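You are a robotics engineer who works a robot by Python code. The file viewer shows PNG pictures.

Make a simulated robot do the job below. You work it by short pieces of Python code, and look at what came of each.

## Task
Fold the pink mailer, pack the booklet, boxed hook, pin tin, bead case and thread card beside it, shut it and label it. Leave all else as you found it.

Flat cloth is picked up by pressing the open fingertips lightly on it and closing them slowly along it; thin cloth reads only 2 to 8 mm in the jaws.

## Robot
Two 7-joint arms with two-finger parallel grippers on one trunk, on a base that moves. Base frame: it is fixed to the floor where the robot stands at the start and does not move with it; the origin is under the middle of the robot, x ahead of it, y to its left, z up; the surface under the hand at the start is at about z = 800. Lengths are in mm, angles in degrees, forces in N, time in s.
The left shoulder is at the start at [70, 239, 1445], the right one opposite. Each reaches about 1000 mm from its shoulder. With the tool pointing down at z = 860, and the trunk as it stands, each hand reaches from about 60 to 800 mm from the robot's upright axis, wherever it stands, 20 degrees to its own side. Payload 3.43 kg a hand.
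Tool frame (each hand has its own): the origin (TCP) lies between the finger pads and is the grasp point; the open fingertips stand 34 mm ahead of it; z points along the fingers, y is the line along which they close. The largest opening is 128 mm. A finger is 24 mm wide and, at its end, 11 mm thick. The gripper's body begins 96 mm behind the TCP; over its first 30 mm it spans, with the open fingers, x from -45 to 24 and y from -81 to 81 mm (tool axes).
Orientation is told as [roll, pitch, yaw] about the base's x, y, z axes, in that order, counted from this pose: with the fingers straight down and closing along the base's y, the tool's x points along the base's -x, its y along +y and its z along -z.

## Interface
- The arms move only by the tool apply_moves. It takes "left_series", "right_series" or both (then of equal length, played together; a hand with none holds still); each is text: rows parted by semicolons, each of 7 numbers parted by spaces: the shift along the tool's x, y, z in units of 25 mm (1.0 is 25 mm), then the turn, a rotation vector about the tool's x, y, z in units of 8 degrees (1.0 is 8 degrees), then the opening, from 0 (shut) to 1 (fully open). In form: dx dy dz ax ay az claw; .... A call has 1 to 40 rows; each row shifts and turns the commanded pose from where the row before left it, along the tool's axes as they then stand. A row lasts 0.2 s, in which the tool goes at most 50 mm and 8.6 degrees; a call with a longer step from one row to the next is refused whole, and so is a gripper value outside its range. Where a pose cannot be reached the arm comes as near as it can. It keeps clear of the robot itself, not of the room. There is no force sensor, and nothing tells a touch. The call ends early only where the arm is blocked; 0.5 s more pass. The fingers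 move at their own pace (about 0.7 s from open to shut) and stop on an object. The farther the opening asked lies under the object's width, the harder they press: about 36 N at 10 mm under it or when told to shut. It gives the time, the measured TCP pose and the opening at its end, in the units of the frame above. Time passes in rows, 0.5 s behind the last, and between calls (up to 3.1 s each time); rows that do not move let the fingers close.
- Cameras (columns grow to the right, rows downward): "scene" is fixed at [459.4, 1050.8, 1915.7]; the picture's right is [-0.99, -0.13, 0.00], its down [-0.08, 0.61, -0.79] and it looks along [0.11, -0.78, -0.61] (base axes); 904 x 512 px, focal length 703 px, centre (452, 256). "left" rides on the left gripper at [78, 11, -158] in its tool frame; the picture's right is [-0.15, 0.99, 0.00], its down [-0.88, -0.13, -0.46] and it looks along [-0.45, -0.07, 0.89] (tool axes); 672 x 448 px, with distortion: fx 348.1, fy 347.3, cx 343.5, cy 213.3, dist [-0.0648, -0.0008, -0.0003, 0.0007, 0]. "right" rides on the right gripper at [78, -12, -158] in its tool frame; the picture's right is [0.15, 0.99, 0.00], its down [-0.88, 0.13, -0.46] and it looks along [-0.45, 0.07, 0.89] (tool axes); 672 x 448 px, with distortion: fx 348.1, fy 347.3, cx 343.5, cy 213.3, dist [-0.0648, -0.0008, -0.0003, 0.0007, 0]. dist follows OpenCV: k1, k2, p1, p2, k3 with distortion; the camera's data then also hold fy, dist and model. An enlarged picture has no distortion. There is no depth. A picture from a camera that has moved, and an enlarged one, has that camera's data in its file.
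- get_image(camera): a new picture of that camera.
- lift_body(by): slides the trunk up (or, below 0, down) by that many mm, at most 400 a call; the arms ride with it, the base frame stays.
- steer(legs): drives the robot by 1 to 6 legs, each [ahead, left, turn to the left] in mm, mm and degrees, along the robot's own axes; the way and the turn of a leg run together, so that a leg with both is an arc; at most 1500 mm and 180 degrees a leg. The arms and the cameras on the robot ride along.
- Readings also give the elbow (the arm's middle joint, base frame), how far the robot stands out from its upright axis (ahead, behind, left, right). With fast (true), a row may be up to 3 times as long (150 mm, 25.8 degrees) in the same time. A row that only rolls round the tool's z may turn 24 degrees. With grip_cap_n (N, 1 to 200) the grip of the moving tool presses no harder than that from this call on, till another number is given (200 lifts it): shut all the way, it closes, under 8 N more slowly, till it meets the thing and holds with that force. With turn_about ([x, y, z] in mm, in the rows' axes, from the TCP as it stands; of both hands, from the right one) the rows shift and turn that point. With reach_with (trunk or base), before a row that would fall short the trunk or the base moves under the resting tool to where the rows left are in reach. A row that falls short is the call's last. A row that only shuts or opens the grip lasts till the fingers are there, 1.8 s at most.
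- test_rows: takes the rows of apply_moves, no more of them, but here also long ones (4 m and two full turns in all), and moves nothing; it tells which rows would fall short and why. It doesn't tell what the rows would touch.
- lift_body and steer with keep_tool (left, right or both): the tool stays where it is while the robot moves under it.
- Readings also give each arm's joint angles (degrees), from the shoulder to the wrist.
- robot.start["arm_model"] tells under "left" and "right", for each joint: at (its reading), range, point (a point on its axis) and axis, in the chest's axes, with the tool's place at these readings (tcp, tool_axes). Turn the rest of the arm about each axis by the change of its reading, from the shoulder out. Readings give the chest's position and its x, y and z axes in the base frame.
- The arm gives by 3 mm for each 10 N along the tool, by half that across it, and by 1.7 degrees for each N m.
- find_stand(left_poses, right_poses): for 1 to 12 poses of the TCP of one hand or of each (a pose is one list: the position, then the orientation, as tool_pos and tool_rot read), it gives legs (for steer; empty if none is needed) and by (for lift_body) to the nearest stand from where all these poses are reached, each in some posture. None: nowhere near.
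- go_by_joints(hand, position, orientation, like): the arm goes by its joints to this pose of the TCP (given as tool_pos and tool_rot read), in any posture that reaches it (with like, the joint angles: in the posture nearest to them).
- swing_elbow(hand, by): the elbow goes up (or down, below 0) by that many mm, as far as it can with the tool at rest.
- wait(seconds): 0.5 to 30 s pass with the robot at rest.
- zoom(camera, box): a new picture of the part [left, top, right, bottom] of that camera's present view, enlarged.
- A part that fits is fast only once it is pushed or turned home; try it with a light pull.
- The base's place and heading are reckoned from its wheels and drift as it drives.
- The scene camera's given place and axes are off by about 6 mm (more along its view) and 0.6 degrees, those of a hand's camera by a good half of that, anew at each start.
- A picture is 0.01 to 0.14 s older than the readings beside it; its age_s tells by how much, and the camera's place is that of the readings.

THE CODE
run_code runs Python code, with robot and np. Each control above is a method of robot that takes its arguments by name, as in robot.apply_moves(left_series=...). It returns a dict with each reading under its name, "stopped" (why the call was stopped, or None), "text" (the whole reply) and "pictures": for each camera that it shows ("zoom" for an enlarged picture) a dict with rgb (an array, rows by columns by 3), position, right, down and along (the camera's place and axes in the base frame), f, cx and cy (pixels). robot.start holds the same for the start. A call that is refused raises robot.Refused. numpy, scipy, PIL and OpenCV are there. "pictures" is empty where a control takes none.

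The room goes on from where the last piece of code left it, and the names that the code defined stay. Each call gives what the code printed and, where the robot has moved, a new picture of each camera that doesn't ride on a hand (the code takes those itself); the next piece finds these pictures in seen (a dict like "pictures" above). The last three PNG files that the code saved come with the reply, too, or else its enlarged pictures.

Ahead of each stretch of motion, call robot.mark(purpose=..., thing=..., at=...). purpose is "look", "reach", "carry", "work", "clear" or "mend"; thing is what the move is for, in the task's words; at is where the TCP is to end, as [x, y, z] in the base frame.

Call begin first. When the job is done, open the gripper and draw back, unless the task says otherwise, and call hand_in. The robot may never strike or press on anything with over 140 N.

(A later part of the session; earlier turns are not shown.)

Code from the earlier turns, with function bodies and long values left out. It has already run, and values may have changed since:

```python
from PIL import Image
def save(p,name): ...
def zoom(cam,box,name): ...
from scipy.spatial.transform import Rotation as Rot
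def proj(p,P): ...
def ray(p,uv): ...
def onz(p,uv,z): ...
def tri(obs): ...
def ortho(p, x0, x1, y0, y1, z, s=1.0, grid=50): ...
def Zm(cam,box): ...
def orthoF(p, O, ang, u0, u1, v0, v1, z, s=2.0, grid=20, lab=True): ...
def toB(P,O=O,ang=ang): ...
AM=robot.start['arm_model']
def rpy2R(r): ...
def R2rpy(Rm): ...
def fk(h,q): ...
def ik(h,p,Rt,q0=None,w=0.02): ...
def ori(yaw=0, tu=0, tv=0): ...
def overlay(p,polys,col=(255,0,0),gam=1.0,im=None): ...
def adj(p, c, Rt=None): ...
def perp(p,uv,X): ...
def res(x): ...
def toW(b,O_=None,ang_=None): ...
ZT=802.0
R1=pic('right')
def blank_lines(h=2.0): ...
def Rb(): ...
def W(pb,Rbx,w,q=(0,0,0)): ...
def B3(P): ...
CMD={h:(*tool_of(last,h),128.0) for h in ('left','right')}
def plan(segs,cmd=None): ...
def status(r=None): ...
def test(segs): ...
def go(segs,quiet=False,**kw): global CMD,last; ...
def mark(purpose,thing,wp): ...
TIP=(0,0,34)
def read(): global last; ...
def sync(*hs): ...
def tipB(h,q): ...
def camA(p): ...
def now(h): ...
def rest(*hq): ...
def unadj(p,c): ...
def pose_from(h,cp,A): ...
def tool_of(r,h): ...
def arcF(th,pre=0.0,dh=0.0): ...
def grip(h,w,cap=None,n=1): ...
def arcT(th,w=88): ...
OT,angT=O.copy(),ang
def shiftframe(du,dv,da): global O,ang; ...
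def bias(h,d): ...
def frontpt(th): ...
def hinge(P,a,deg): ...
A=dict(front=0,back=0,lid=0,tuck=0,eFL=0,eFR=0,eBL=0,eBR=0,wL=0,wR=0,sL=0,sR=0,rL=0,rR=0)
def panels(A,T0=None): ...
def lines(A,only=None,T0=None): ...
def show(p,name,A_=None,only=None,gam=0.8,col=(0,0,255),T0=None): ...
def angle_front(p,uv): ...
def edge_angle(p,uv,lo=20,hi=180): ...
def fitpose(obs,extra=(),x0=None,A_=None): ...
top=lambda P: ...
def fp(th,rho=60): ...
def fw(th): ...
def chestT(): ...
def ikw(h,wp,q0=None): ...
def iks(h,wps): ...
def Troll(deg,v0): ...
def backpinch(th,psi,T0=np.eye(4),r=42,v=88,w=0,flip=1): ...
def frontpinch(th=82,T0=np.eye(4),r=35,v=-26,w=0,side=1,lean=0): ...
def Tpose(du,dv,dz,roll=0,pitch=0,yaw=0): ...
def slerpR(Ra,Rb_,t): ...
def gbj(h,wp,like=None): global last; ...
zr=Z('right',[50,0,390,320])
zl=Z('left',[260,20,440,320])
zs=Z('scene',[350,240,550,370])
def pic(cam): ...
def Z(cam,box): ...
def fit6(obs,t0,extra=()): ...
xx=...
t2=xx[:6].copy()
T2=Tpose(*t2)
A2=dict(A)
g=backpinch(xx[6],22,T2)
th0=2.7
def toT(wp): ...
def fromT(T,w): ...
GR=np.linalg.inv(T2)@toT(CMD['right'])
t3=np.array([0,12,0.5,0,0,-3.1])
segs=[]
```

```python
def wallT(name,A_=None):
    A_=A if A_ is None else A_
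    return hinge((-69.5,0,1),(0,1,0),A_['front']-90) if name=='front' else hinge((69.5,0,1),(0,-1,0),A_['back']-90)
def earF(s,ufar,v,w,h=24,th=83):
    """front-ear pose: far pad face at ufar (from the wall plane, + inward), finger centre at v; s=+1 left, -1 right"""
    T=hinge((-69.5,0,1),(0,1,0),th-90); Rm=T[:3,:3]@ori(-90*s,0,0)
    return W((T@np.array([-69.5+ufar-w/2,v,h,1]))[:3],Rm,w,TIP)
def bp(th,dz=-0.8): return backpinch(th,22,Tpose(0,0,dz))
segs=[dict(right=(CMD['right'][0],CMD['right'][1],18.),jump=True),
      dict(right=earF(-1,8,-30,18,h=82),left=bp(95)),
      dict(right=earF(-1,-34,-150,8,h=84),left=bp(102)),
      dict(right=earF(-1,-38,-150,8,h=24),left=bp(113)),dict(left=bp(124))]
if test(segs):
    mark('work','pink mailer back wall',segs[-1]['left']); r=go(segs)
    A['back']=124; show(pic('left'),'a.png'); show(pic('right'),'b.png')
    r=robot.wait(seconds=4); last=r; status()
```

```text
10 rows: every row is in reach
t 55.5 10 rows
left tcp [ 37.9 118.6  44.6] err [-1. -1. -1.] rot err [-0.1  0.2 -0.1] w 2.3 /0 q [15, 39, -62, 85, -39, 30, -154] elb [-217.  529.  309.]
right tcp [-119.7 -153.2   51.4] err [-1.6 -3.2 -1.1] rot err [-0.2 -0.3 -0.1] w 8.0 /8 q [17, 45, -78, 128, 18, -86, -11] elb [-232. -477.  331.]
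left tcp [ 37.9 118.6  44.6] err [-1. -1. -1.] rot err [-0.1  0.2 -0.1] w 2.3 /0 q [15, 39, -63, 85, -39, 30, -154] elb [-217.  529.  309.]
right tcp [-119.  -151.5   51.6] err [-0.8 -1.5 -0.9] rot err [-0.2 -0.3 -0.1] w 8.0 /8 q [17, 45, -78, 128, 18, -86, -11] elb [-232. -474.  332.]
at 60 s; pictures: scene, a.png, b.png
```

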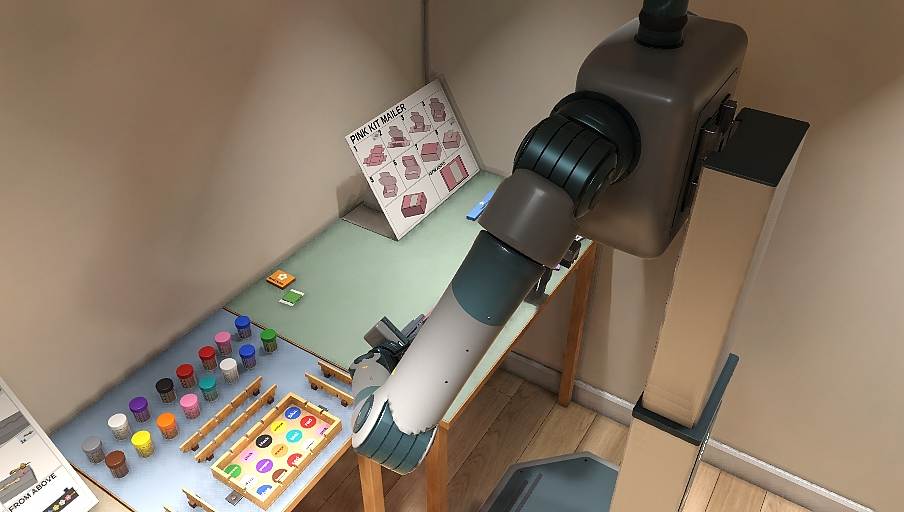

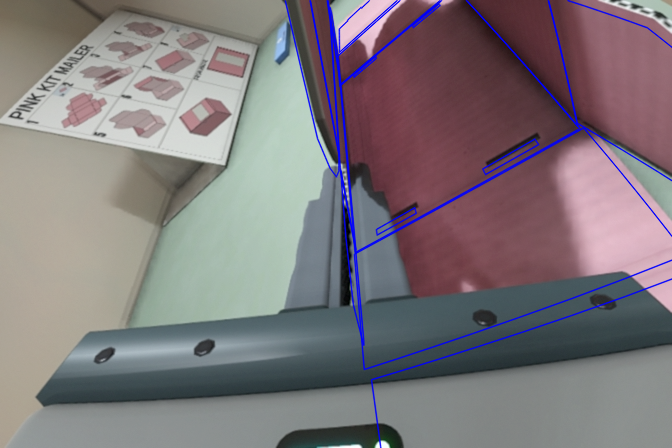

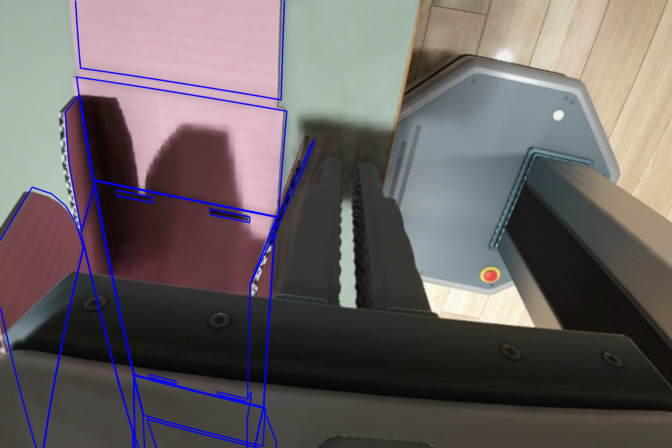

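```python
def earFpath(s,phi,w=46,h=28,rho=44,th=83):
    f=np.radians(phi); d=5.5*abs(np.cos(f))+12*abs(np.sin(f))+1.2
    a=rho*np.sin(f)-d*np.cos(f); v=106+rho*np.cos(f)+d*np.sin(f)
    return earF(s,a-5.5,s*v,w,h,th)
segs=[dict(left=bp(104),right=earF(-1,-35,-148,46,h=27),a=7),dict(left=bp(86,-1.5),right=earFpath(-1,-10),a=7)]
segs+=[dict(right=earFpath(-1,f)) for f in (15,45,75,105,132)]+[dict(right=earF(-1,27,-74,32,h=28)),dict(right=earF(-1,19.5,-68,20,h=28),n=2)]
if test(segs):
    mark('work','pink mailer front right ear',segs[-1]['right']); r=go(segs)
    A.update(back=86,eFR=158); show(pic('left'),'a.png'); show(pic('right'),'b.png')
```

```text
14 rows: every row is in reach
t 62.8 14 rows
left tcp [ 73.  119.4  54.3] err [-0.4 -0.1  0.2] rot err [-0.1  0.1 -0.2] w 2.3 /0 q [34, 38, -82, 77, -33, 40, -114] elb [-116.  521.  354.]
right tcp [-67.9 -68.1  62.5] err [-0.4 -0.1 -0.2] rot err [-0.5  0.2 -0.4] w 20.4 /20 q [23, 32, -77, 122, 23, -94, -10] elb [-176. -395.  293.]
at 63 s; pictures: scene, a.png, b.png
```

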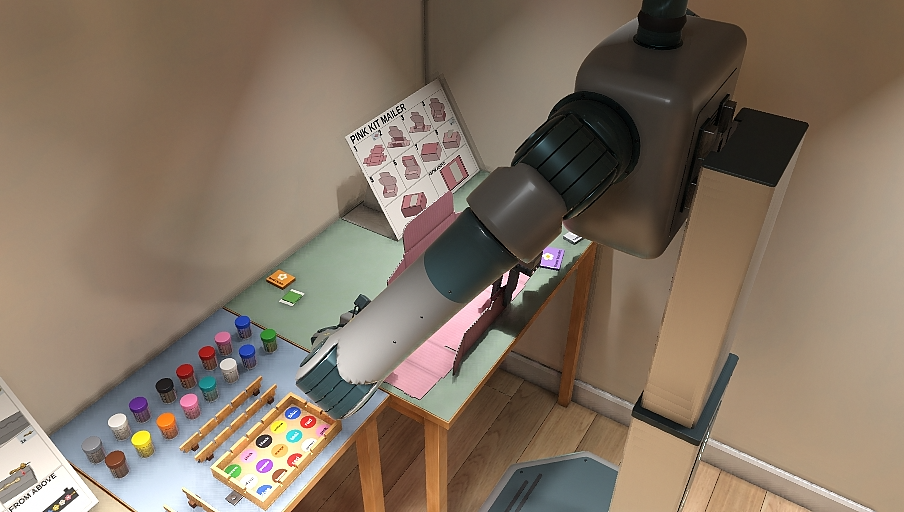

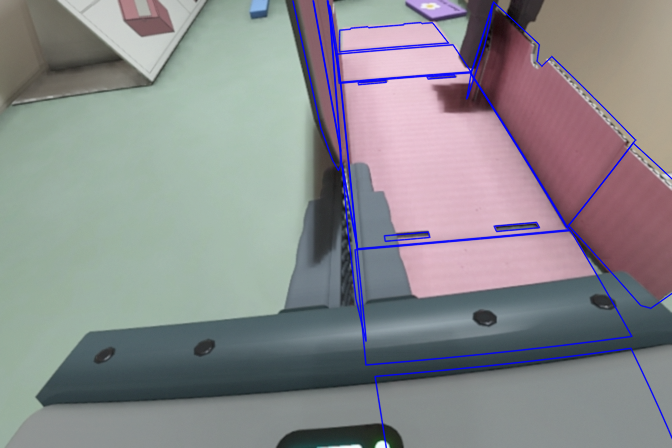

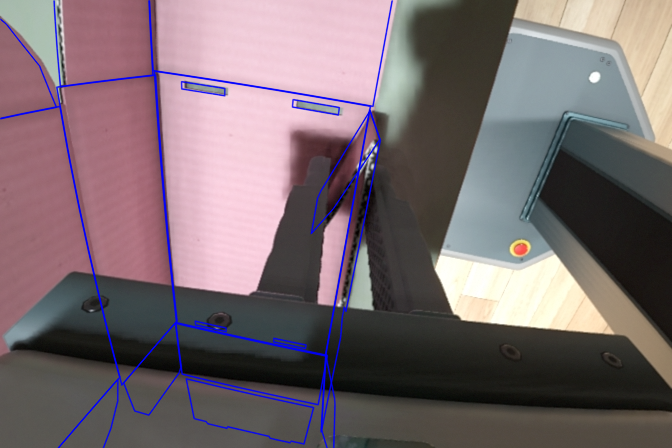

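```python
def earBpath(s,phi,w=0,h=38,rho=45,th=None,back=0,tu=None):
    th=A['back'] if th is None else th
    f=np.radians(phi); T=hinge((69.5,0,1),(0,-1,0),th-90)
    tu=-20*np.clip((phi-10)/80,0,1) if tu is None else tu
    Rm=ori(0,tu,45*s)
    n=T[:3,:3]@np.array([-np.cos(f),-s*np.sin(f),0])
    P=(T@np.array([69.5-rho*np.sin(f),s*(106+rho*np.cos(f)),h,1]))[:3]
    cs=np.array([[x,y,0] for x in (-12,12) for y in (-9,9)])@Rm.T
    d=(cs@n).max()+1.3+back
    return W(P-d*n,Rm,w,TIP)
st=earBpath(-1,0,back=9)
mid=W((-15,-215,105),ori(45,-3,-22),20,TIP)
segs=[dict(right=earFpath(-1,135,h=30)),dict(right=earFpath(-1,105,h=36)),dict(right=earFpath(-1,72,h=50)),dict(right=earFpath(-1,60,h=82,w=40)),dict(right=mid),dict(right=W((88,-205,80),ori(0,0,-45),0,TIP)),dict(right=st)]
full=segs+[dict(right=earBpath(-1,f)) for f in (15,45,75,105,132,150,158)]
iks('right',[s_['right'] for s_ in full[3:]])
if test(full):
    mark('reach','pink mailer back right ear',st); r=go(segs)
    A.update(eFR=80); zl=Z('left',[340,0,600,170]); show(zl,'a.png',only=['front','eFR','slot']); show(pic('right'),'b.png')
```

```text
right [24, 43, -74, 133, 28, -94, -11] err 0.0 elb [-188. -469.  344.] wrist [-107. -141.  350.]
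right [18, 62, -53, 122, 62, -61, 3] err 0.0 elb [-247. -561.  435.] wrist [ -29. -316.  355.]
right [18, 49, -40, 89, 97, -63, 8] err 0.0 elb [-216. -506.  369.] wrist [  88. -396.  271.]
right [19, 42, -44, 85, 92, -60, 8] err 0.0 elb [-200. -466.  336.] wrist [  95. -342.  227.]
right [16, 44, -43, 89, 91, -58, 9] err 0.0 elb [-220. -478.  340.] wrist [  70. -344.  229.]
right [8, 47, -41, 97, 86, -48, 11] err 0.0 elb [-263. -495.  342.] wrist [  14. -339.  227.]
right [1, 47, -39, 104, 77, -39, 14] err 0.0 elb [-300. -495.  337.] wrist [ -36. -317.  222.]
right [-2, 44, -39, 107, 68, -36, 18] err 0.0 elb [-316. -480.  322.] wrist [ -57. -289.  217.]
right [-1, 42, -39, 107, 65, -37, 21] err 0.0 elb [-311. -467.  310.] wrist [ -52. -271.  217.]
right [0, 40, -39, 106, 64, -38, 22] err 0.0 elb [-305. -457.  303.] wrist [ -44. -260.  216.]
right [1, 40, -39, 105, 63, -39, 22] err 0.0 elb [-301. -452.  300.] wrist [ -39. -256.  216.]
27 rows: every row is in reach
STOPPED stopped in row 10 (right hand): the arm was blocked; the commanded pose is now the measured one time_s: 65.1
left_tool_pos: [709.3, -58.9, 856.3]
left_tool_rot: [11.0, 67.8, 75.1]
left_gripper_width: 2.3
left_joint angles: [34.2, 38.5, -81.7, 76.7, -33.3, 39.9, -113.8]
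left_elbow: [705.9, 387.4, 1153.0]
right_tool_pos: [472.5, -280.2, 927.5]
right_tool_rot: [1.2, -10.6, 43.2]
right_gripper_width: 23.0
right_joint angles: [20.4, 52.9, -61.1, 130.4, 43.3, -79.1, -2.3]
right_elbow: [172.8, -515.1, 1188.4]
right joints allow a turn about the tool's z of: [230.0, -220.0]
trunk travel left (down, up): [-924.0, 16.0]
robot x, y, heading: [249.0, 68.6, -25.5]
stands out: [539.0, 299.0, 560.0, 644.0]
chest position: [254.3, 69.5, 1444.2]
chest axes: [[0.9016, -0.4325, -0.0027], [0.4325, 0.9016, -0.0003], [0.0025, -0.0009, 1.0]]
stopped in row 10 (right hand): the arm was blocked; the commanded pose is now the measured one
left tcp [ 72.9 119.1  54.3] err [-0.4 -0.4  0.2] rot err [-0.2  0.1 -0.1] w 2.3 /0 q [34, 38, -82, 77, -33, 40, -114] elb [-118.  522.  351.]
right tcp [ -48.4 -181.4  125.5] err [-143.2   -6.4   65.1] rot err [-32.1 -34.5  60.5] w 23.0 /0 q [20, 53, -61, 130, 43, -79, -2] elb [-221. -521.  386.]
Traceback (most recent call last):
  File "code57", line 18, in <module>
    mark('reach','pink mailer back right ear',st); r=go(segs)
                                                     ~~^^^^^^
  File "code18", line 49, in go
    print('STOPPED',r['stopped'],r['text']); status(r); raise RuntimeError('stopped')
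                                                        ^^^^^^^^^^^^^^^^^^^^^^^^^^^^^
RuntimeError: stopped
at 65 s; pictures: scene
```

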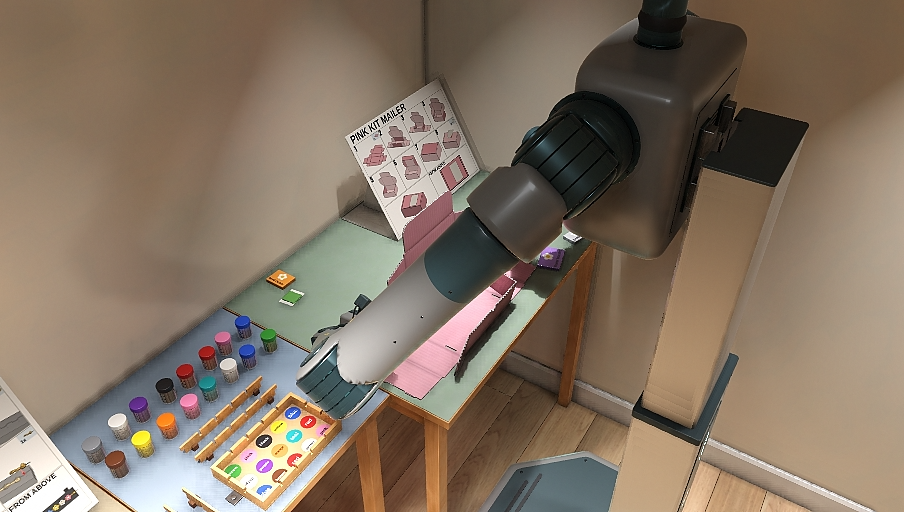

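```python
CMD['right']=(*now('right'),23.0); CMD['left']=bp(86,-1.5)
def jac(h,q):
    m=AM[h]; Rm=np.eye(3); t=np.zeros(3); ps=[]; ax=[]
    for i in range(7):
        p=np.array(m['point'][i]); a=np.array(m['axis'][i]); a=a/np.linalg.norm(a)
        ps.append(Rm@p+t); ax.append(Rm@a)
        Ri=Rot.from_rotvec(a*np.radians(q[i]-m['at'][i])).as_matrix(); t=Rm@(p-Ri@p)+t; Rm=Rm@Ri
    P=Rm@np.array(m['tcp'])+t; Rt=Rm@np.array(m['tool_axes']).T
    J=np.array([np.r_[np.cross(a,P-p),200*a] for p,a in zip(ps,ax)]).T
    return P,Rt,J,ps
def track(h,wps,q=None):
    c,Rc=chestT(); q=np.array(last[h+'_joint angles'] if q is None else q,float); out=[]; rg=np.array(AM[h]['range'])
    for wp in wps:
        p=Rc.T@(wp[0]-c); Rt=Rc.T@wp[1]
        for it in range(6):
            P,Rm,J,ps=jac(h,q); e=np.r_[p-P,200*Rot.from_matrix(Rt@Rm.T).as_rotvec()]
            Wt=np.where((q>rg[:,1]-5)|(q<rg[:,0]+5),0.05,1.0); Jw=J*Wt
            q=np.clip(q+np.degrees(Wt*(Jw.T@np.linalg.solve(Jw@Jw.T+4*np.eye(6),e))),rg[:,0],rg[:,1])
        el=c+Rc@jac(h,q)[3][3]; out.append((q.copy(),np.r_[toB(el,OT,angT),el[2]-ZT]))
    return out
def elbow_ok(segs,lim=-487):
    rows,cur,tr=plan(segs)
    if 'right' not in rows: return True
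    o=track('right',[t['right'] for t in tr]); v=[e[1] for q,e in o]; i=int(np.argmin(v))
    print('right elbow nearest the wall: %.0f at row %d; end'%(v[i],i+1),o[-1][0].round(),o[-1][1].round()); return v[i]>lim or i==0
_test=test
def test(segs): 
    ok=elbow_ok(segs); return _test(segs) and ok
A.update(eFR=80); zl=Z('left',[340,0,672,250]); show(zl,'a.png',only=['front','eFR','slot']); zr=pic('right'); show(zr,'b.png')
zs=Z('scene',[400,240,580,400]); show(zs,'c.png',only=['front','eF','slot'])
```

```text
at 65 s; pictures: a.png, b.png, c.png
```

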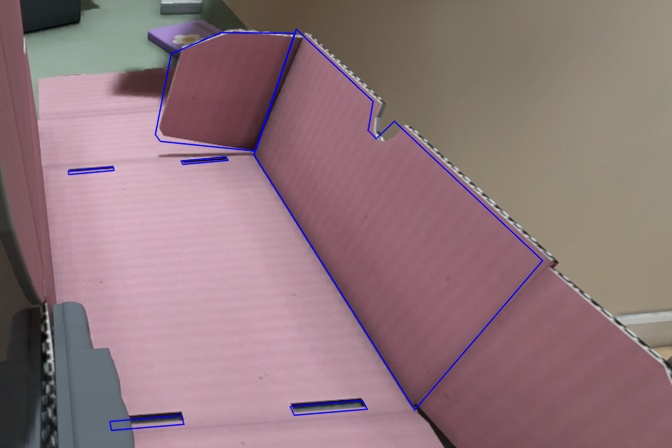

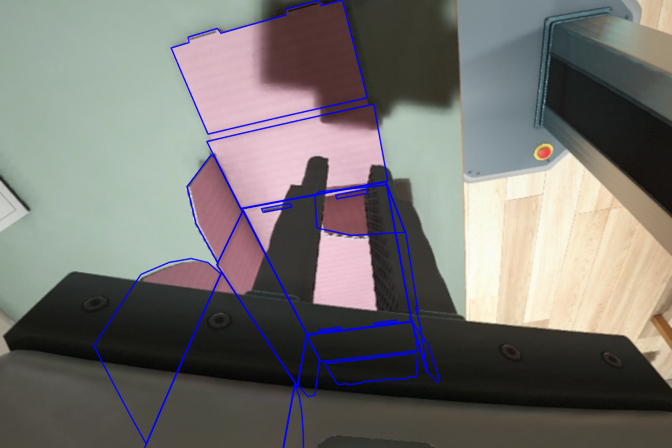

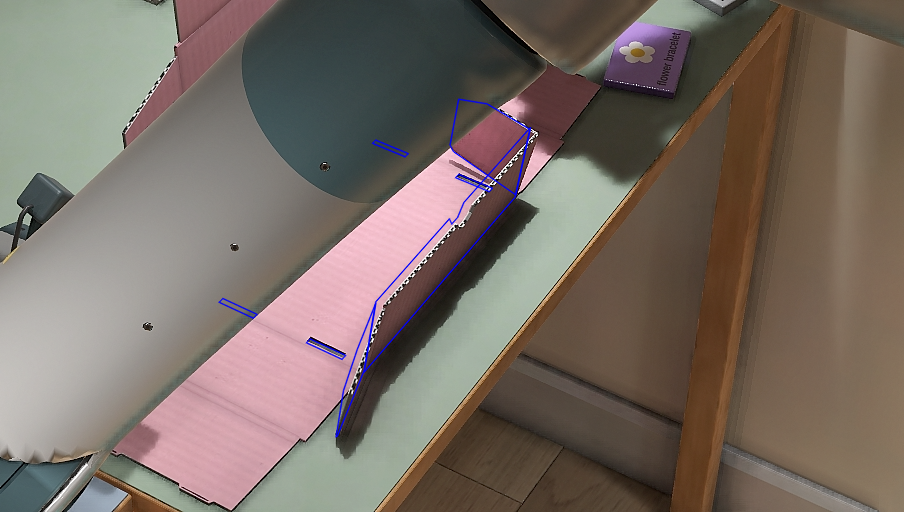

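```python
xx=fitpose([(zl,(328,406),(-36.5,102.3,2)),(zl,(204,161),(-36.5,-102.3,2)),(zl,(91,170),(36.5,-102.3,2)),(zl,(480,192),top),(zl,(340,65),top),(zs,(420,267),top),(zs,(326,347),(-36.5,102.3,2)),(zl,(176,55),lambda P:P['eFR'][2]),(zr,(345,235),lambda P:P['eFR'][[0,1]])],['front','eFR'])
def swing_sim(h,q,dz):
    q=np.array(q,float); P0_,R0_,J,ps=jac(h,q); z0=ps[3][2]
    for it in range(400):
        P,Rm,J,ps=jac(h,q); n=np.linalg.svd(J)[2][-1]
        d=jac(h,q+n*0.5)[3][3][2]-ps[3][2]
        if (ps[3][2]-z0-dz)*np.sign(dz)>=0: break
        q=q+n*0.5*np.sign(d)*np.sign(dz)
        P,Rm,J,ps=jac(h,q); e=np.r_[P0_-P,200*Rot.from_matrix(R0_@Rm.T).as_rotvec()]; q=q+np.degrees(np.linalg.pinv(J)@e)
    return q
st=earBpath(-1,0,back=9)
segs=[dict(right=W((88,-200,85),ori(0,0,-45),0,TIP)),dict(right=st)]
rest_=[dict(right=earBpath(-1,f)) for f in (15,45,75,105,132,150,158)]+[dict(right=W((0,-190,90),ori(0,0,-40),60,TIP)),dict(right=W((0,-270,50),ori(0,0,-35),60,TIP)),dict(right=W((0,-170,70),ori(0,0,-20),60,TIP)),dict(right=W((0,-130,110),ori(0,0,0),60,TIP)),dict(right=W((0,-100,40),ori(0,0,0),60,TIP))]
rows,cur,tr=plan(segs+rest_)
for dz in (-60,-100,-130):
    q=swing_sim('right',last['right_joint angles'],dz); o=track('right',[t['right'] for t in tr],q)
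    print(dz,q.round(),'v',[int(e[1]) for q_,e in o][::2],'J6',[int(q_[5]) for q_,e in o][::2],'J4',max(q_[3] for q_,e in o).round())
```

```text
du,dv,da [-0.82 -0.68  0.25] {'front': np.float64(80.9), 'eFR': np.float64(82.0)} res [-0.2 -0.7  0.5  0.7 -0.6  0.   0.1 -0.1  0.  -0.2 -0.4  3.2 -1.  -1.
  0.8  2.3 -1.8 -0.1 -1.6]
-60 [  5.  44. -39. 130.  41. -90. -15.] v [-470, -465, -457, -446, -433, -408, -396, -391, -360, -348, -402, -449, -471, -447, -408, -359, -185] J6 [-88, -86, -85, -84, -83, -81, -77, -61, -58, -58, -70, -80, -79, -83, -96, -114, -112] J4 126.0
-100 [ -2.  36. -27. 130.  37. -98. -24.] v [-418, -405, -391, -377, -363, -339, -324, -299, -265, -255, -309, -359, -392, -362, -330, -360, -184] J6 [-98, -98, -98, -98, -98, -94, -91, -78, -73, -73, -86, -98, -95, -98, -107, -113, -112] J4 126.0
-130 [  -7.   27.  -17.  130.   33. -105.  -34.] v [-361, -342, -325, -309, -296, -275, -259, -220, -183, -174, -226, -277, -296, -260, -287, -372, -224] J6 [-106, -107, -109, -109, -109, -105, -101, -90, -85, -85, -98, -111, -111, -111, -111, -112, -111] J4 126.0
at 65 s; pictures: none, as the robot has not moved
```

```python
shiftframe(-0.6,-0.6,0.2); A.update(front=80,eFR=82)
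mark('mend','right elbow clear of the wall',CMD['right'])
r=robot.swing_elbow(hand='right',by=-70); last=r; print(r['stopped']); status()
st=earBpath(-1,0,back=9)
segs=[dict(right=W((88,-200,85),ori(0,0,-45),0,TIP)),dict(right=st)]
if test(segs+[dict(right=earBpath(-1,f)) for f in (15,45,75,105,132,150,158)]):
    mark('reach','pink mailer back right ear',st); r=go(segs)
    show(pic('right'),'a.png')
```

```text
None
left tcp [ 73.  119.7  54. ] err [-1.3 -0.2 -0.1] rot err [-0.1  0.1 -0. ] w 2.3 /0 q [34, 39, -82, 77, -33, 40, -114] elb [-116.  523.  351.]
right tcp [ -48.4 -181.2  125.3] err [ 2. -2. -2.] rot err [0.2 0.1 0.2] w 23.0 /23 q [4, 44, -38, 130, 41, -91, -16] elb [-285. -479.  321.]
right elbow nearest the wall: -466 at row 1; end [ -9.  22. -14. 105.  59. -61.   6.] [-385. -340.  242.]
19 rows: every row is in reach
t 69.3 12 rows
left tcp [ 73.3 119.7  53.9] err [-1.1 -0.2 -0.2] rot err [-0.1  0.1 -0. ] w 2.3 /0 q [34, 39, -82, 77, -33, 40, -114] elb [-116.  523.  351.]
right tcp [  95.4 -175.8   56.9] err [ 0.7 -0.8 -3.5] rot err [ 0.3 -0.2  0.3] w 0.0 /0 q [10, 28, -16, 85, 75, -80, 5] elb [-239. -389.  273.]
at 69 s; pictures: scene, a.png
```

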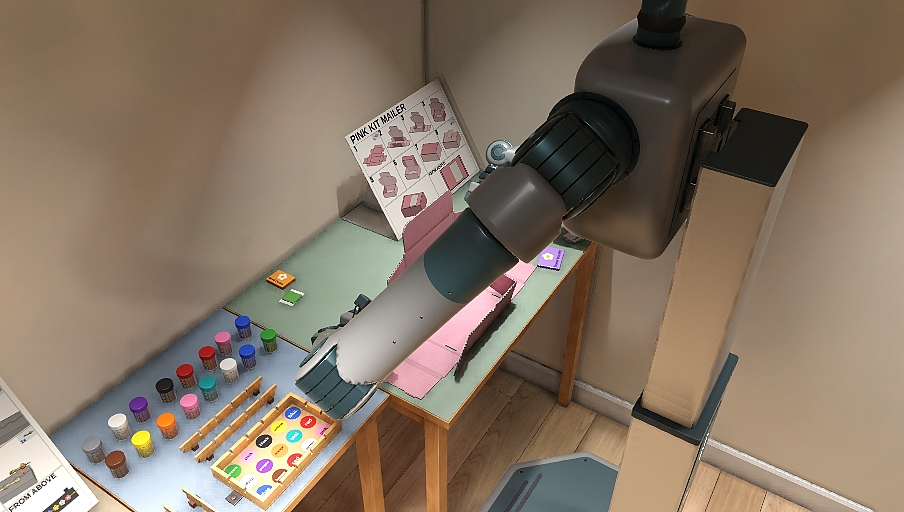

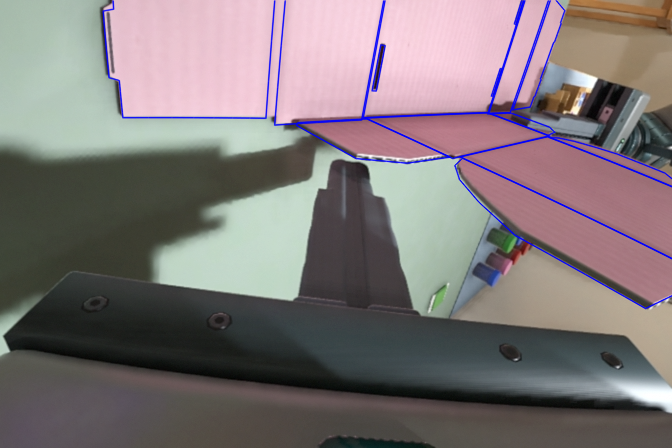

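```python
bias('right',(1,-1,-2))
segs=[dict(right=earBpath(-1,f)) for f in (12,42,72,102,130,148,159)]
if test(segs):
    mark('work','pink mailer back right ear',segs[-1]['right']); r=go(segs)
    A['eBR']=158; show(pic('right'),'a.png'); show(pic('left'),'b.png')
```

```text
right elbow nearest the wall: -395 at row 2; end [ -9.  22. -14. 106.  60. -61.   7.] [-384. -340.  242.]
7 rows: every row is in reach
t 71.3 7 rows
left tcp [ 73.8 119.9  55. ] err [-0.5  0.1  0.9] rot err [-0.1  0.2  0.1] w 2.3 /0 q [34, 38, -82, 77, -33, 40, -114] elb [-114.  524.  352.]
right tcp [ 34.4 -90.4  61.8] err [-0.1  1.4 -0.2] rot err [ 0.1  0.1 -0. ] w 0.0 /0 q [-9, 21, -13, 106, 59, -62, 6] elb [-366. -341.  238.]
at 71 s; pictures: scene, a.png, b.png
```

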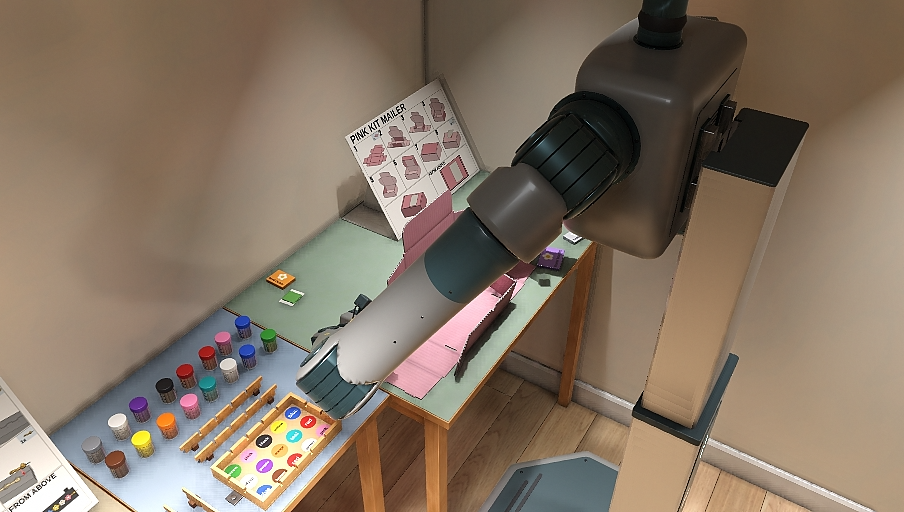

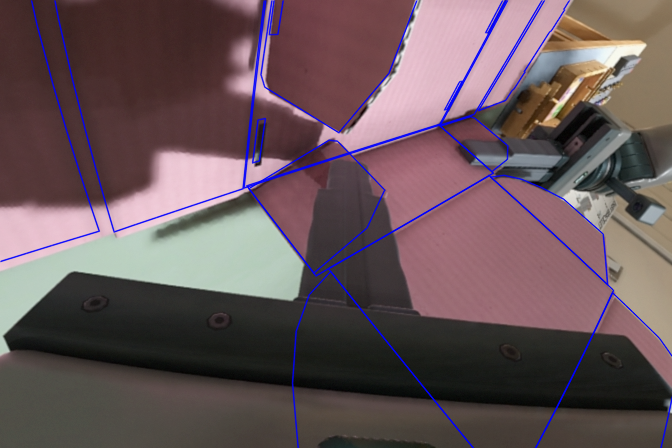

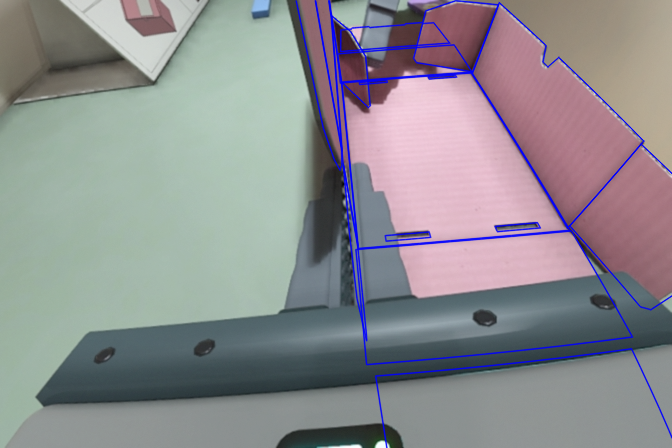

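```python
def scene_zoom_cam(box):
    return Z('scene',box)
zp=scene_zoom_cam([450,165,620,290])
def vert(p,bot,top):
    b=onz(p,bot,ZT); o,d=ray(p,top); t=((b-o)[:2]@d[:2])/(d[:2]@d[:2]); return b,(o+t*d)
for bot,tp in (((293,240),(298,148)),((456,262),(463,173))):
    b,t=vert(zp,bot,tp); print(B3(b),B3(t))
for uv in [(519,160),(534,98),(490,78),(333,58)]:
    print(uv,B3(onz(zp,uv,ZT+76)))
R1c=R1
for uv in [(277,138),(184,154),(122,55),(169,176)]: print(B3(onz(R1,uv,ZT+76)))
```

```text
[ 115.08 -366.51    0.  ] [ 115.   -366.55   73.38]
[  12.2  -402.83    0.  ] [  13.1  -402.43   70.63]
(519, 160) [ -13.8  -428.04   76.  ]
(534, 98) [  10.42 -500.35   76.  ]
(490, 78) [  46.22 -506.87   76.  ]
(333, 58) [ 147.35 -471.96   76.  ]
[  96.09 -391.79   76.  ]
[ 118.25 -464.57   76.  ]
[  49.14 -505.99   76.  ]
[ 138.76 -478.29   76.  ]
at 71 s; pictures: 231_zoom.png
```

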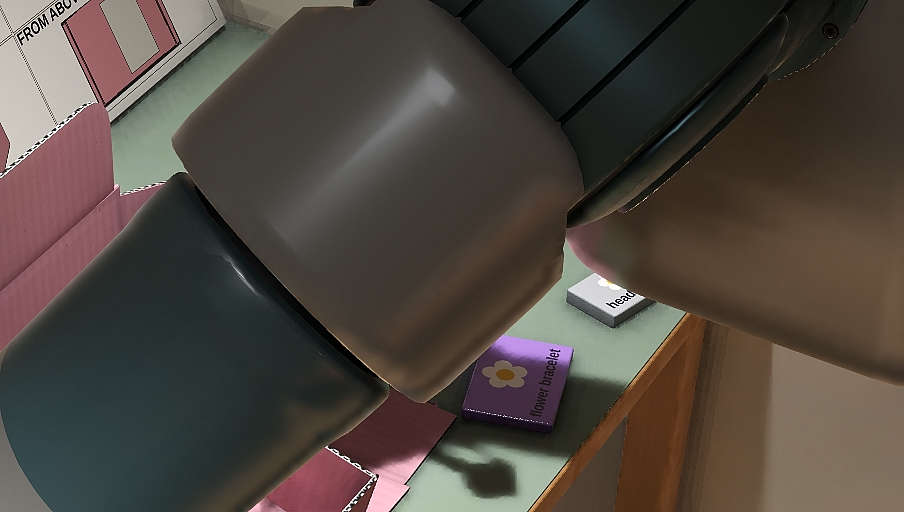

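```python
QO=(0,9,34); RS=ori(0,-12,-30)
T4=Troll(-7,259)
segs=[dict(right=earBpath(-1,f)) for f in (135,105,72)]+[dict(right=W((16,-200,48),ori(0,-14,-37),0,QO)),dict(right=W((11,-271,45),RS,0,QO)),dict(left=backpinch(86,22,T4),n=3)]
if test(segs):
    mark('reach','pink mailer right side flap',segs[-2]['right']); r=go(segs)
    A['eBR']=82
    zl=Z('left',[300,0,672,260]); show(zl,'a.png',T0=T4,only=['front','eFR','eBR','slot','iR','sR']); show(pic('right'),'b.png',T0=T4)
```

```text
right elbow nearest the wall: -458 at row 9; end [-13.  39.  -4. 106.  65. -70.   7.] [-395. -458.  311.]
10 rows: every row is in reach
t 73.9 10 rows
left tcp [ 73.3 129.3  73. ] err [0.  2.  0.8] rot err [ 0.   0.3 -0.1] w 2.3 /0 q [31, 39, -76, 74, -29, 47, -119] elb [-131.  524.  342.]
right tcp [   6.8 -296.6   70.4] err [ 2.1 -0.9  1.1] rot err [-0.1  0.1  0.3] w 0.0 /0 q [-12, 40, -4, 106, 65, -70, 6] elb [-374. -465.  311.]
at 74 s; pictures: scene, a.png, b.png
```

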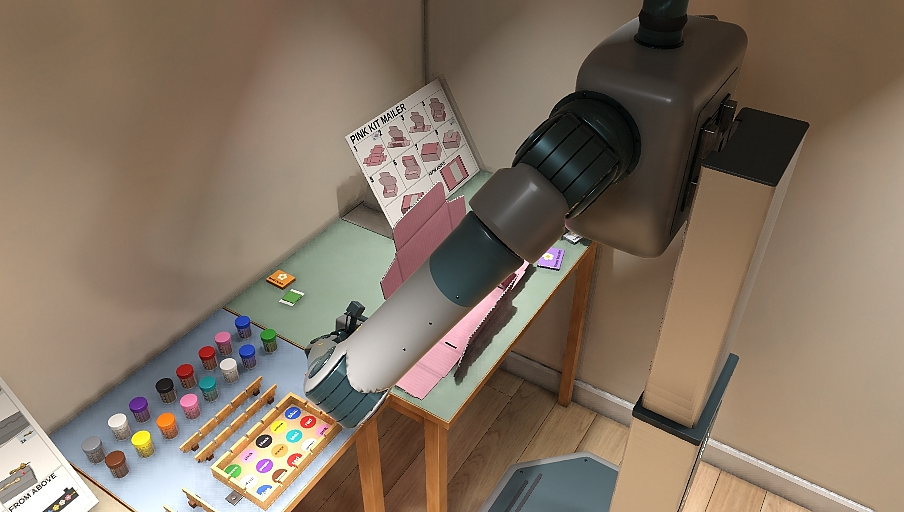

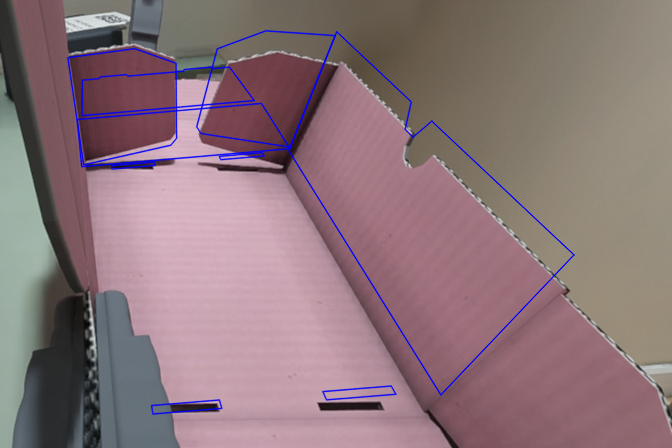

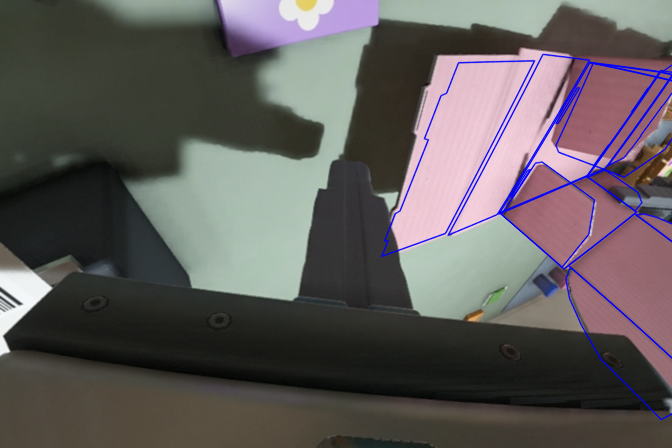

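```python
def flap_pt(s,ths,u=11,sl=27):
    t=np.radians(ths); return (u,s*(108.5+147.5*np.cos(t)-0.5*sl),1+147.5*np.sin(t)-0.866*sl)
segs=[dict(right=W((11,-258,31),RS,0,QO)),dict(right=W((11,-241,29),RS,0,QO)),
      dict(right=W((11,-236,33),RS,0,QO),left=backpinch(86,22,Troll(-3.5,259)),n=2),dict(right=W(flap_pt(-1,25),RS,0,QO),left=bp(85,-1.5),n=2),
      dict(right=W(flap_pt(-1,40),RS,0,QO)),dict(right=W(flap_pt(-1,55),RS,0,QO))]
if test(segs):
    mark('work','pink mailer right side flap',segs[-1]['right']); r=go(segs)
    A.update(eBR=84,sR=55,back=85)
    zl=Z('left',[300,0,672,260]); show(zl,'a.png',only=['front','eFR','eBR','slot','iR','sR']); show(pic('right'),'b.png')
```

```text
right elbow nearest the wall: -447 at row 1; end [ -9.  35.  -9. 119.  56. -78.  22.] [-380. -429.  288.]
8 rows: every row is in reach
t 76.1 8 rows
left tcp [ 73.5 121.1  53.6] err [-0.8  1.6 -0.4] rot err [-0.8  0.1  0.1] w 2.3 /0 q [34, 38, -81, 76, -33, 41, -113] elb [-116.  523.  350.]
right tcp [   4.3 -205.4  124.7] err [-0.4 -1.2  2. ] rot err [-0.2  0.2  0.3] w 0.0 /0 q [-10, 35, -9, 120, 56, -78, 22] elb [-362. -438.  289.]
at 76 s; pictures: scene, a.png, b.png
```

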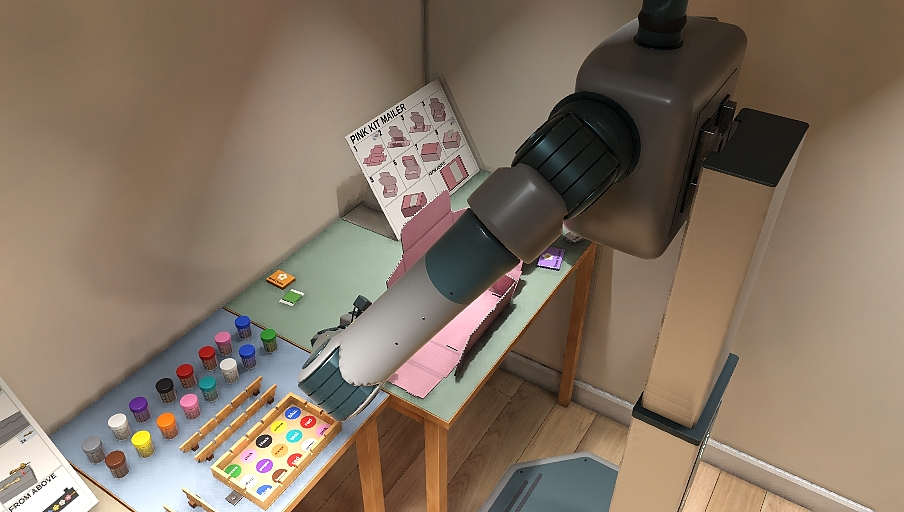

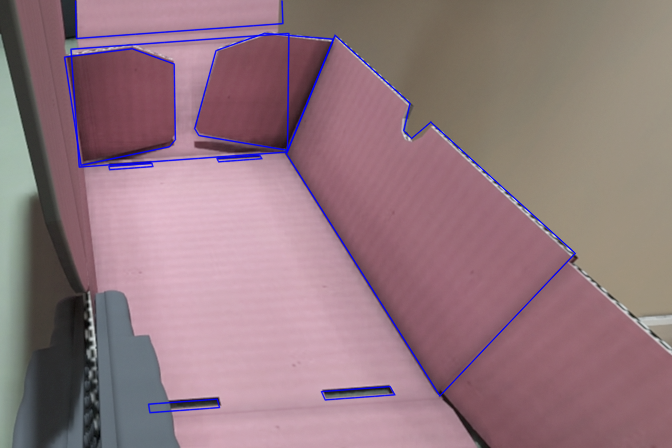

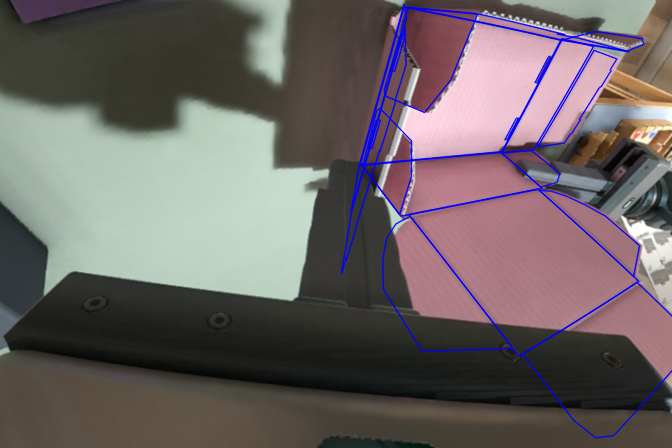

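```python
pr=pic('right')
xx=fitpose([(zl,(357,392),(-36.5,102.3,2)),(zl,(239,159),(-36.5,-102.3,2)),(zl,(131,167),(36.5,-102.3,2)),(pr,(543,69),(-36.5,102.3,2)),(pr,(418,68),lambda P:P['iR'][[1,10]]),(pr,(380,185),lambda P:P['iR'][[1,10]]),(pr,(392,18),lambda P:P['sR'][1])],['sR','rR'])
A2=dict(A); A2.update(sR=xx[3],rR=xx[4]); show(Z('right',[280,0,520,260]),'a.png',A2,only=['sR','iR','eFR','eBR'])
```

```text
du,dv,da [0.01 0.49 0.31] {'sR': np.float64(48.8), 'rR': np.float64(17.1)} res [-0.6 -0.1  0.6  0.5 -0.  -0.6  0.5  0.2 -0.8  0.2 -0.   0.2 -0.1  0.1
 -0.4 -0.8 -0.6]
at 76 s; pictures: a.png
```

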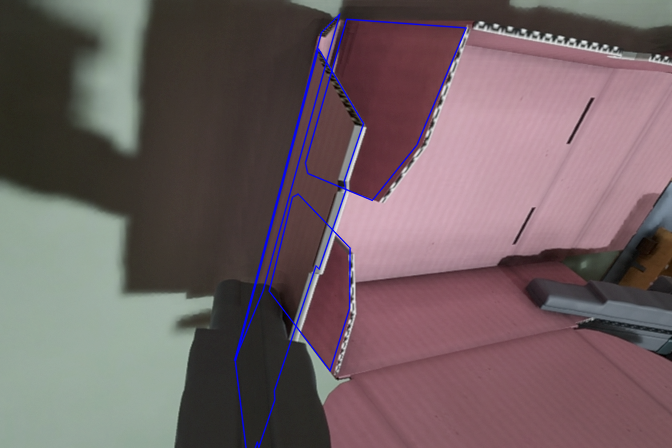

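```python
def rollpt(s,g,w,tv=0,tu=-7,u=5,rho=45,dv=0,dh=0):
    """inner fingertip on the inner wall's outer face at fold g; s=-1 right, +1 left"""
    t=np.radians(g); H=np.array([108.5-6*np.sin(t/2),73.5+6*np.cos(t/2)])
    C=H+rho*np.array([-np.sin(t),np.cos(t)])+1.2*np.array([np.cos(t),np.sin(t)])
    yq=w/2+(8 if g+tv<80 else 4 if g+tv<98 else 0)
    return W((u,s*(C[0]+dv),C[1]+dh+12*np.sin(np.radians(abs(tu)))*np.sin(t)**2),ori(0,tu,s*tv),w,(0,-s*yq,34))
segs=[dict(right=W((10,-147,113),ori(0,-11,-25),0,QO)),dict(right=W((9,-114,120),ori(0,-10,-20),4,(0,11,34))),dict(right=rollpt(-1,30,18,14,-9),left=bp(88,-1.5)),dict(right=rollpt(-1,55,38,8,-8)),dict(right=rollpt(-1,75,54,3))]
more=[dict(right=rollpt(-1,100,58)),dict(right=rollpt(-1,120,50)),dict(right=rollpt(-1,145,35)),dict(right=rollpt(-1,160,24.5))]
if test(segs+more):
    mark('work','pink mailer right side wall',segs[-1]['right']); r=go(segs)
    A.update(eBR=90,eFR=90,sR=90,rR=75,back=88)
    zl=Z('left',[300,0,672,260]); show(zl,'a.png',only=['front','eFR','eBR','slot','iR','sR']); show(pic('right'),'b.png')
```

```text
right elbow nearest the wall: -409 at row 1; end [   5.   21.  -40.  116.   15. -101.   44.] [-291. -320.  239.]
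9 rows: every row is in reach
t 78.3 5 rows
left tcp [ 70.8 119.8  54.2] err [-0.6  0.2 -0. ] rot err [-0.   0.4 -0.3] w 2.4 /0 q [33, 39, -80, 78, -35, 39, -115] elb [-121.  523.  347.]
right tcp [  0.1 -98.9 126.3] err [-0.9 -0.5  2. ] rot err [-0.  -0.3  0.1] w 53.8 /54 q [6, 21, -37, 125, 20, -108, 45] elb [-260. -332.  239.]
at 78 s; pictures: scene, a.png, b.png
```

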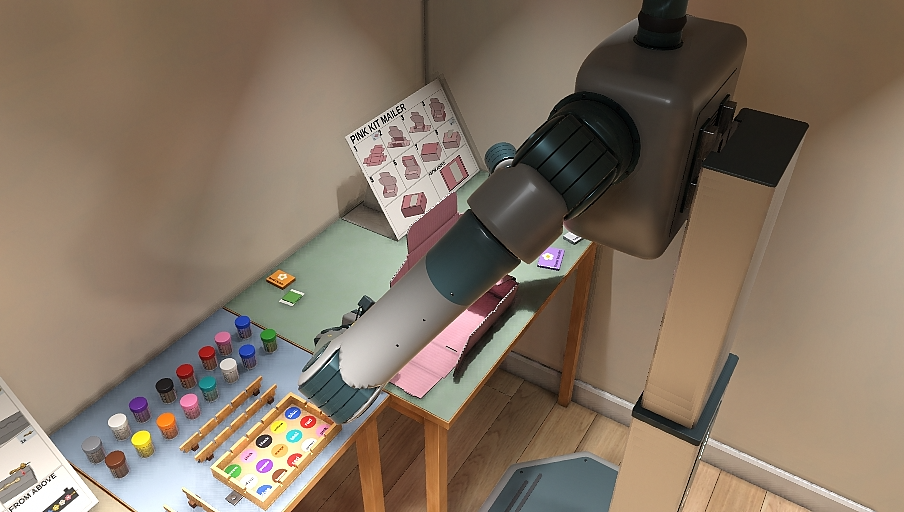

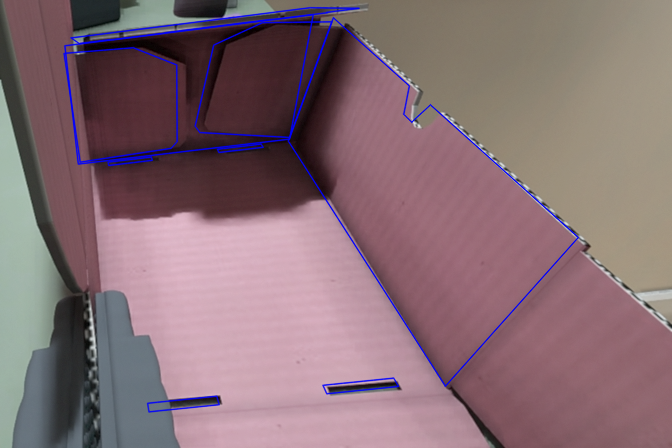

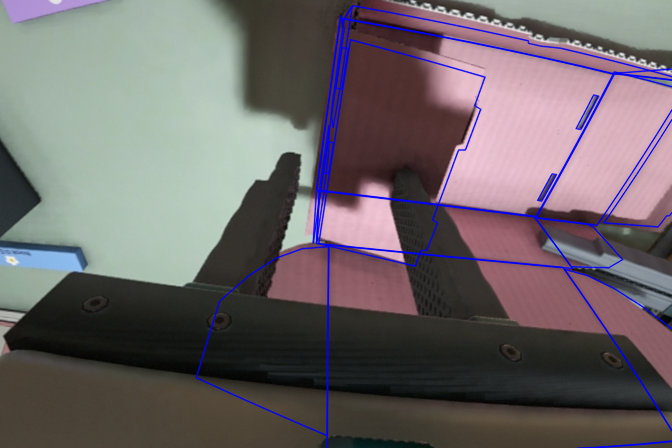

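```python
zl=Z('left',[330,0,530,110]); Image.fromarray((255*(zl['rgb']/255.)**0.55).astype(np.uint8)).save('a.png')
zr=Z('right',[300,0,620,260]); Image.fromarray((255*(zr['rgb']/255.)**0.6).astype(np.uint8)).save('b.png')
zl2=Z('left',[300,0,672,260]); Image.fromarray((255*(zl2['rgb']/255.)**0.6).astype(np.uint8)).save('c.png')
```

```text
at 78 s; pictures: a.png, b.png, c.png
```

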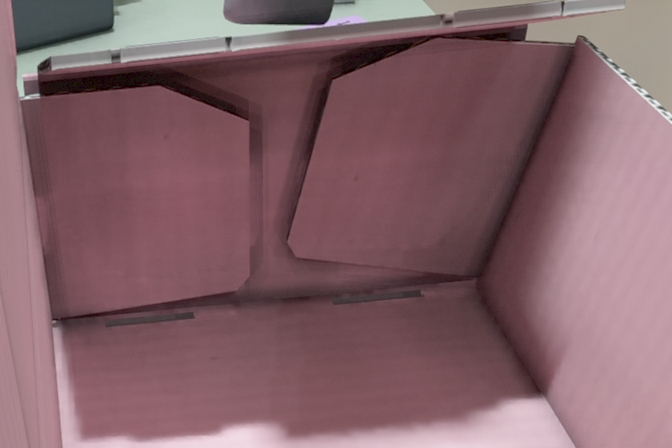

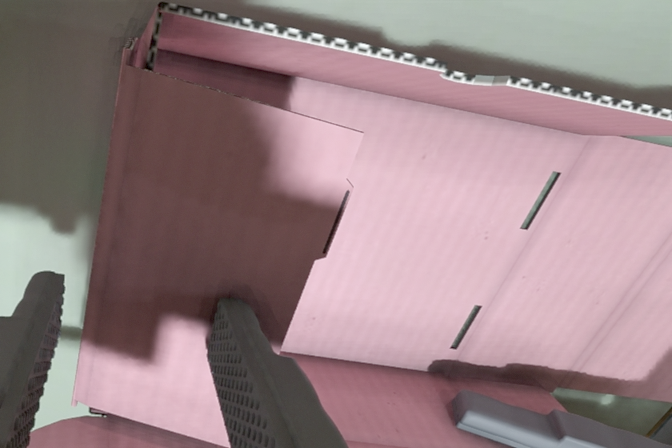

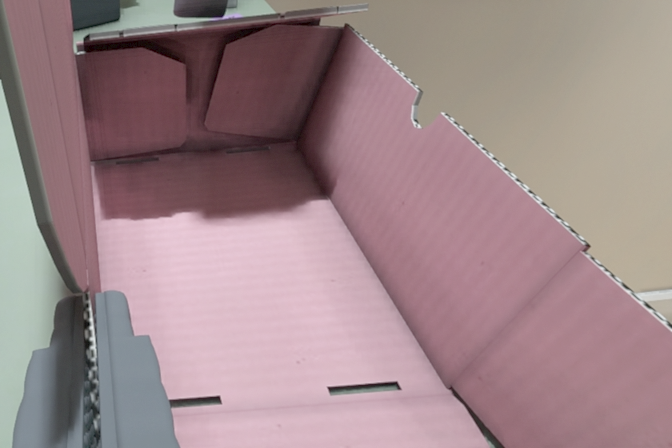

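```python
xx=fitpose([(zl,(378,298),(-36.5,-102.3,2)),(zl,(149,319),(36.5,-102.3,2)),(zl2,(364,388),(-36.5,102.3,2)),(zr,(540,200),(-36.5,102.3,2)),(zr,(466,327),(36.5,102.3,2)),(zr,(300,32),top),(zr,(600,97),top),(zl2,(520,187),top),(zr,(363,132),lambda P:P['iR'][1]),(zr,(129,47),lambda P:P['sR'][1])],['front','sR','rR'])
shiftframe(*xx[:3]); A.update(front=xx[3])
segs=[dict(right=rollpt(-1,100,58,u=2)),dict(right=rollpt(-1,120,50,u=1)),dict(right=rollpt(-1,142,37,u=0)),dict(right=rollpt(-1,158,26,u=0))]
if test(segs):
    mark('work','pink mailer right inner wall',segs[-1]['right']); r=go(segs)
    A.update(rR=158)
    zl=Z('left',[330,0,530,110]); Image.fromarray((255*(zl['rgb']/255.)**0.6).astype(np.uint8)).save('a.png')
    save(Z('right',[250,0,520,260]),'b.png')
```

```text
du,dv,da [-2.79  1.36 -1.33] {'front': np.float64(78.5), 'sR': np.float64(86.2), 'rR': np.float64(76.8)} res [ 0.9 -0.7 -0.1  0.2 -0.1  0.1 -0.3  0.6 -0.1 -0.6  0.5  0.   0.2 -0.4
 -0.1  0.2  0.6 -1.9  0.4  0.1  0.2 -0.4 -0.  -0. ]
right elbow nearest the wall: -318 at row 4; end [   4.   20.  -40.  117.   14. -101.   46.] [-300. -318.  237.]
4 rows: every row is in reach
STOPPED stopped in row 4 (right hand): the arm was blocked; the commanded pose is now the measured one time_s: 79.7
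left_tool_pos: [709.1, -57.3, 855.2]
left_tool_rot: [7.0, 67.9, 71.5]
left_gripper_width: 2.4
left_joint angles: [33.4, 38.7, -80.6, 77.3, -34.6, 39.4, -114.4]
left_elbow: [706.4, 390.8, 1153.1]
right_tool_pos: [551.7, -220.4, 905.8]
right_tool_rot: [-1.6, -7.3, -25.9]
right_gripper_width: 26.4
right_joint angles: [6.6, 19.1, -40.0, 122.1, 13.5, -109.5, 46.4]
right_elbow: [223.7, -314.4, 1036.6]
right joints allow a turn about the tool's z of: [100.0, -300.0]
trunk travel left (down, up): [-926.0, 14.0]
robot x, y, heading: [249.1, 68.6, -25.5]
stands out: [536.0, 299.0, 562.0, 438.0]
chest position: [255.7, 71.1, 1441.7]
chest axes: [[0.9017, -0.4323, -0.0029], [0.4323, 0.9017, -0.0007], [0.0029, -0.0007, 1.0]]
stopped in row 4 (right hand): the arm was blocked; the commanded pose is now the measured one
left tcp [ 73.1 121.2  53.2] err [ 1.6  1.3 -1. ] rot err [-0.1  0.6 -0.2] w 2.4 /0 q [33, 39, -81, 77, -35, 39, -114] elb [-126.  522.  351.]
right tcp [  3.4 -94.5 103.8] err [ 7.5  3.1 36.5] rot err [-1.6 -0.3 -0. ] w 26.4 /26 q [7, 19, -40, 122, 14, -110, 46] elb [-250. -323.  235.]
Traceback (most recent call last):
  File "code68", line 6, in <module>
    mark('work','pink mailer right inner wall',segs[-1]['right']); r=go(segs)
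                                                                     ~~^^^^^^
  File "code18", line 49, in go
    print('STOPPED',r['stopped'],r['text']); status(r); raise RuntimeError('stopped')
                                                        ^^^^^^^^^^^^^^^^^^^^^^^^^^^^^
RuntimeError: stopped
at 80 s; pictures: scene
```

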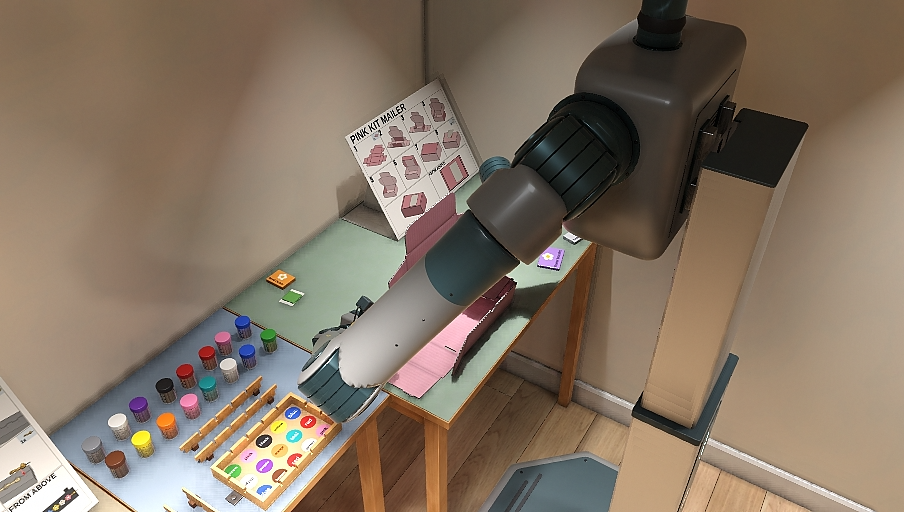

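```python
CMD['right']=(*now('right'),26.0)
zl=Z('left',[330,0,530,110]); Image.fromarray((255*(zl['rgb']/255.)**0.6).astype(np.uint8)).save('a.png')
zr=Z('right',[230,20,520,260]); Image.fromarray((255*(zr['rgb']/255.)**0.6).astype(np.uint8)).save('b.png')
show(pic('right'),'c.png'); rest(('right',TIP))
```

```text
right pt [  7.5  -94.6   72.46] cmd [  7.5  -94.6   72.46] rot err [0. 0. 0.]
at 80 s; pictures: a.png, b.png, c.png
```

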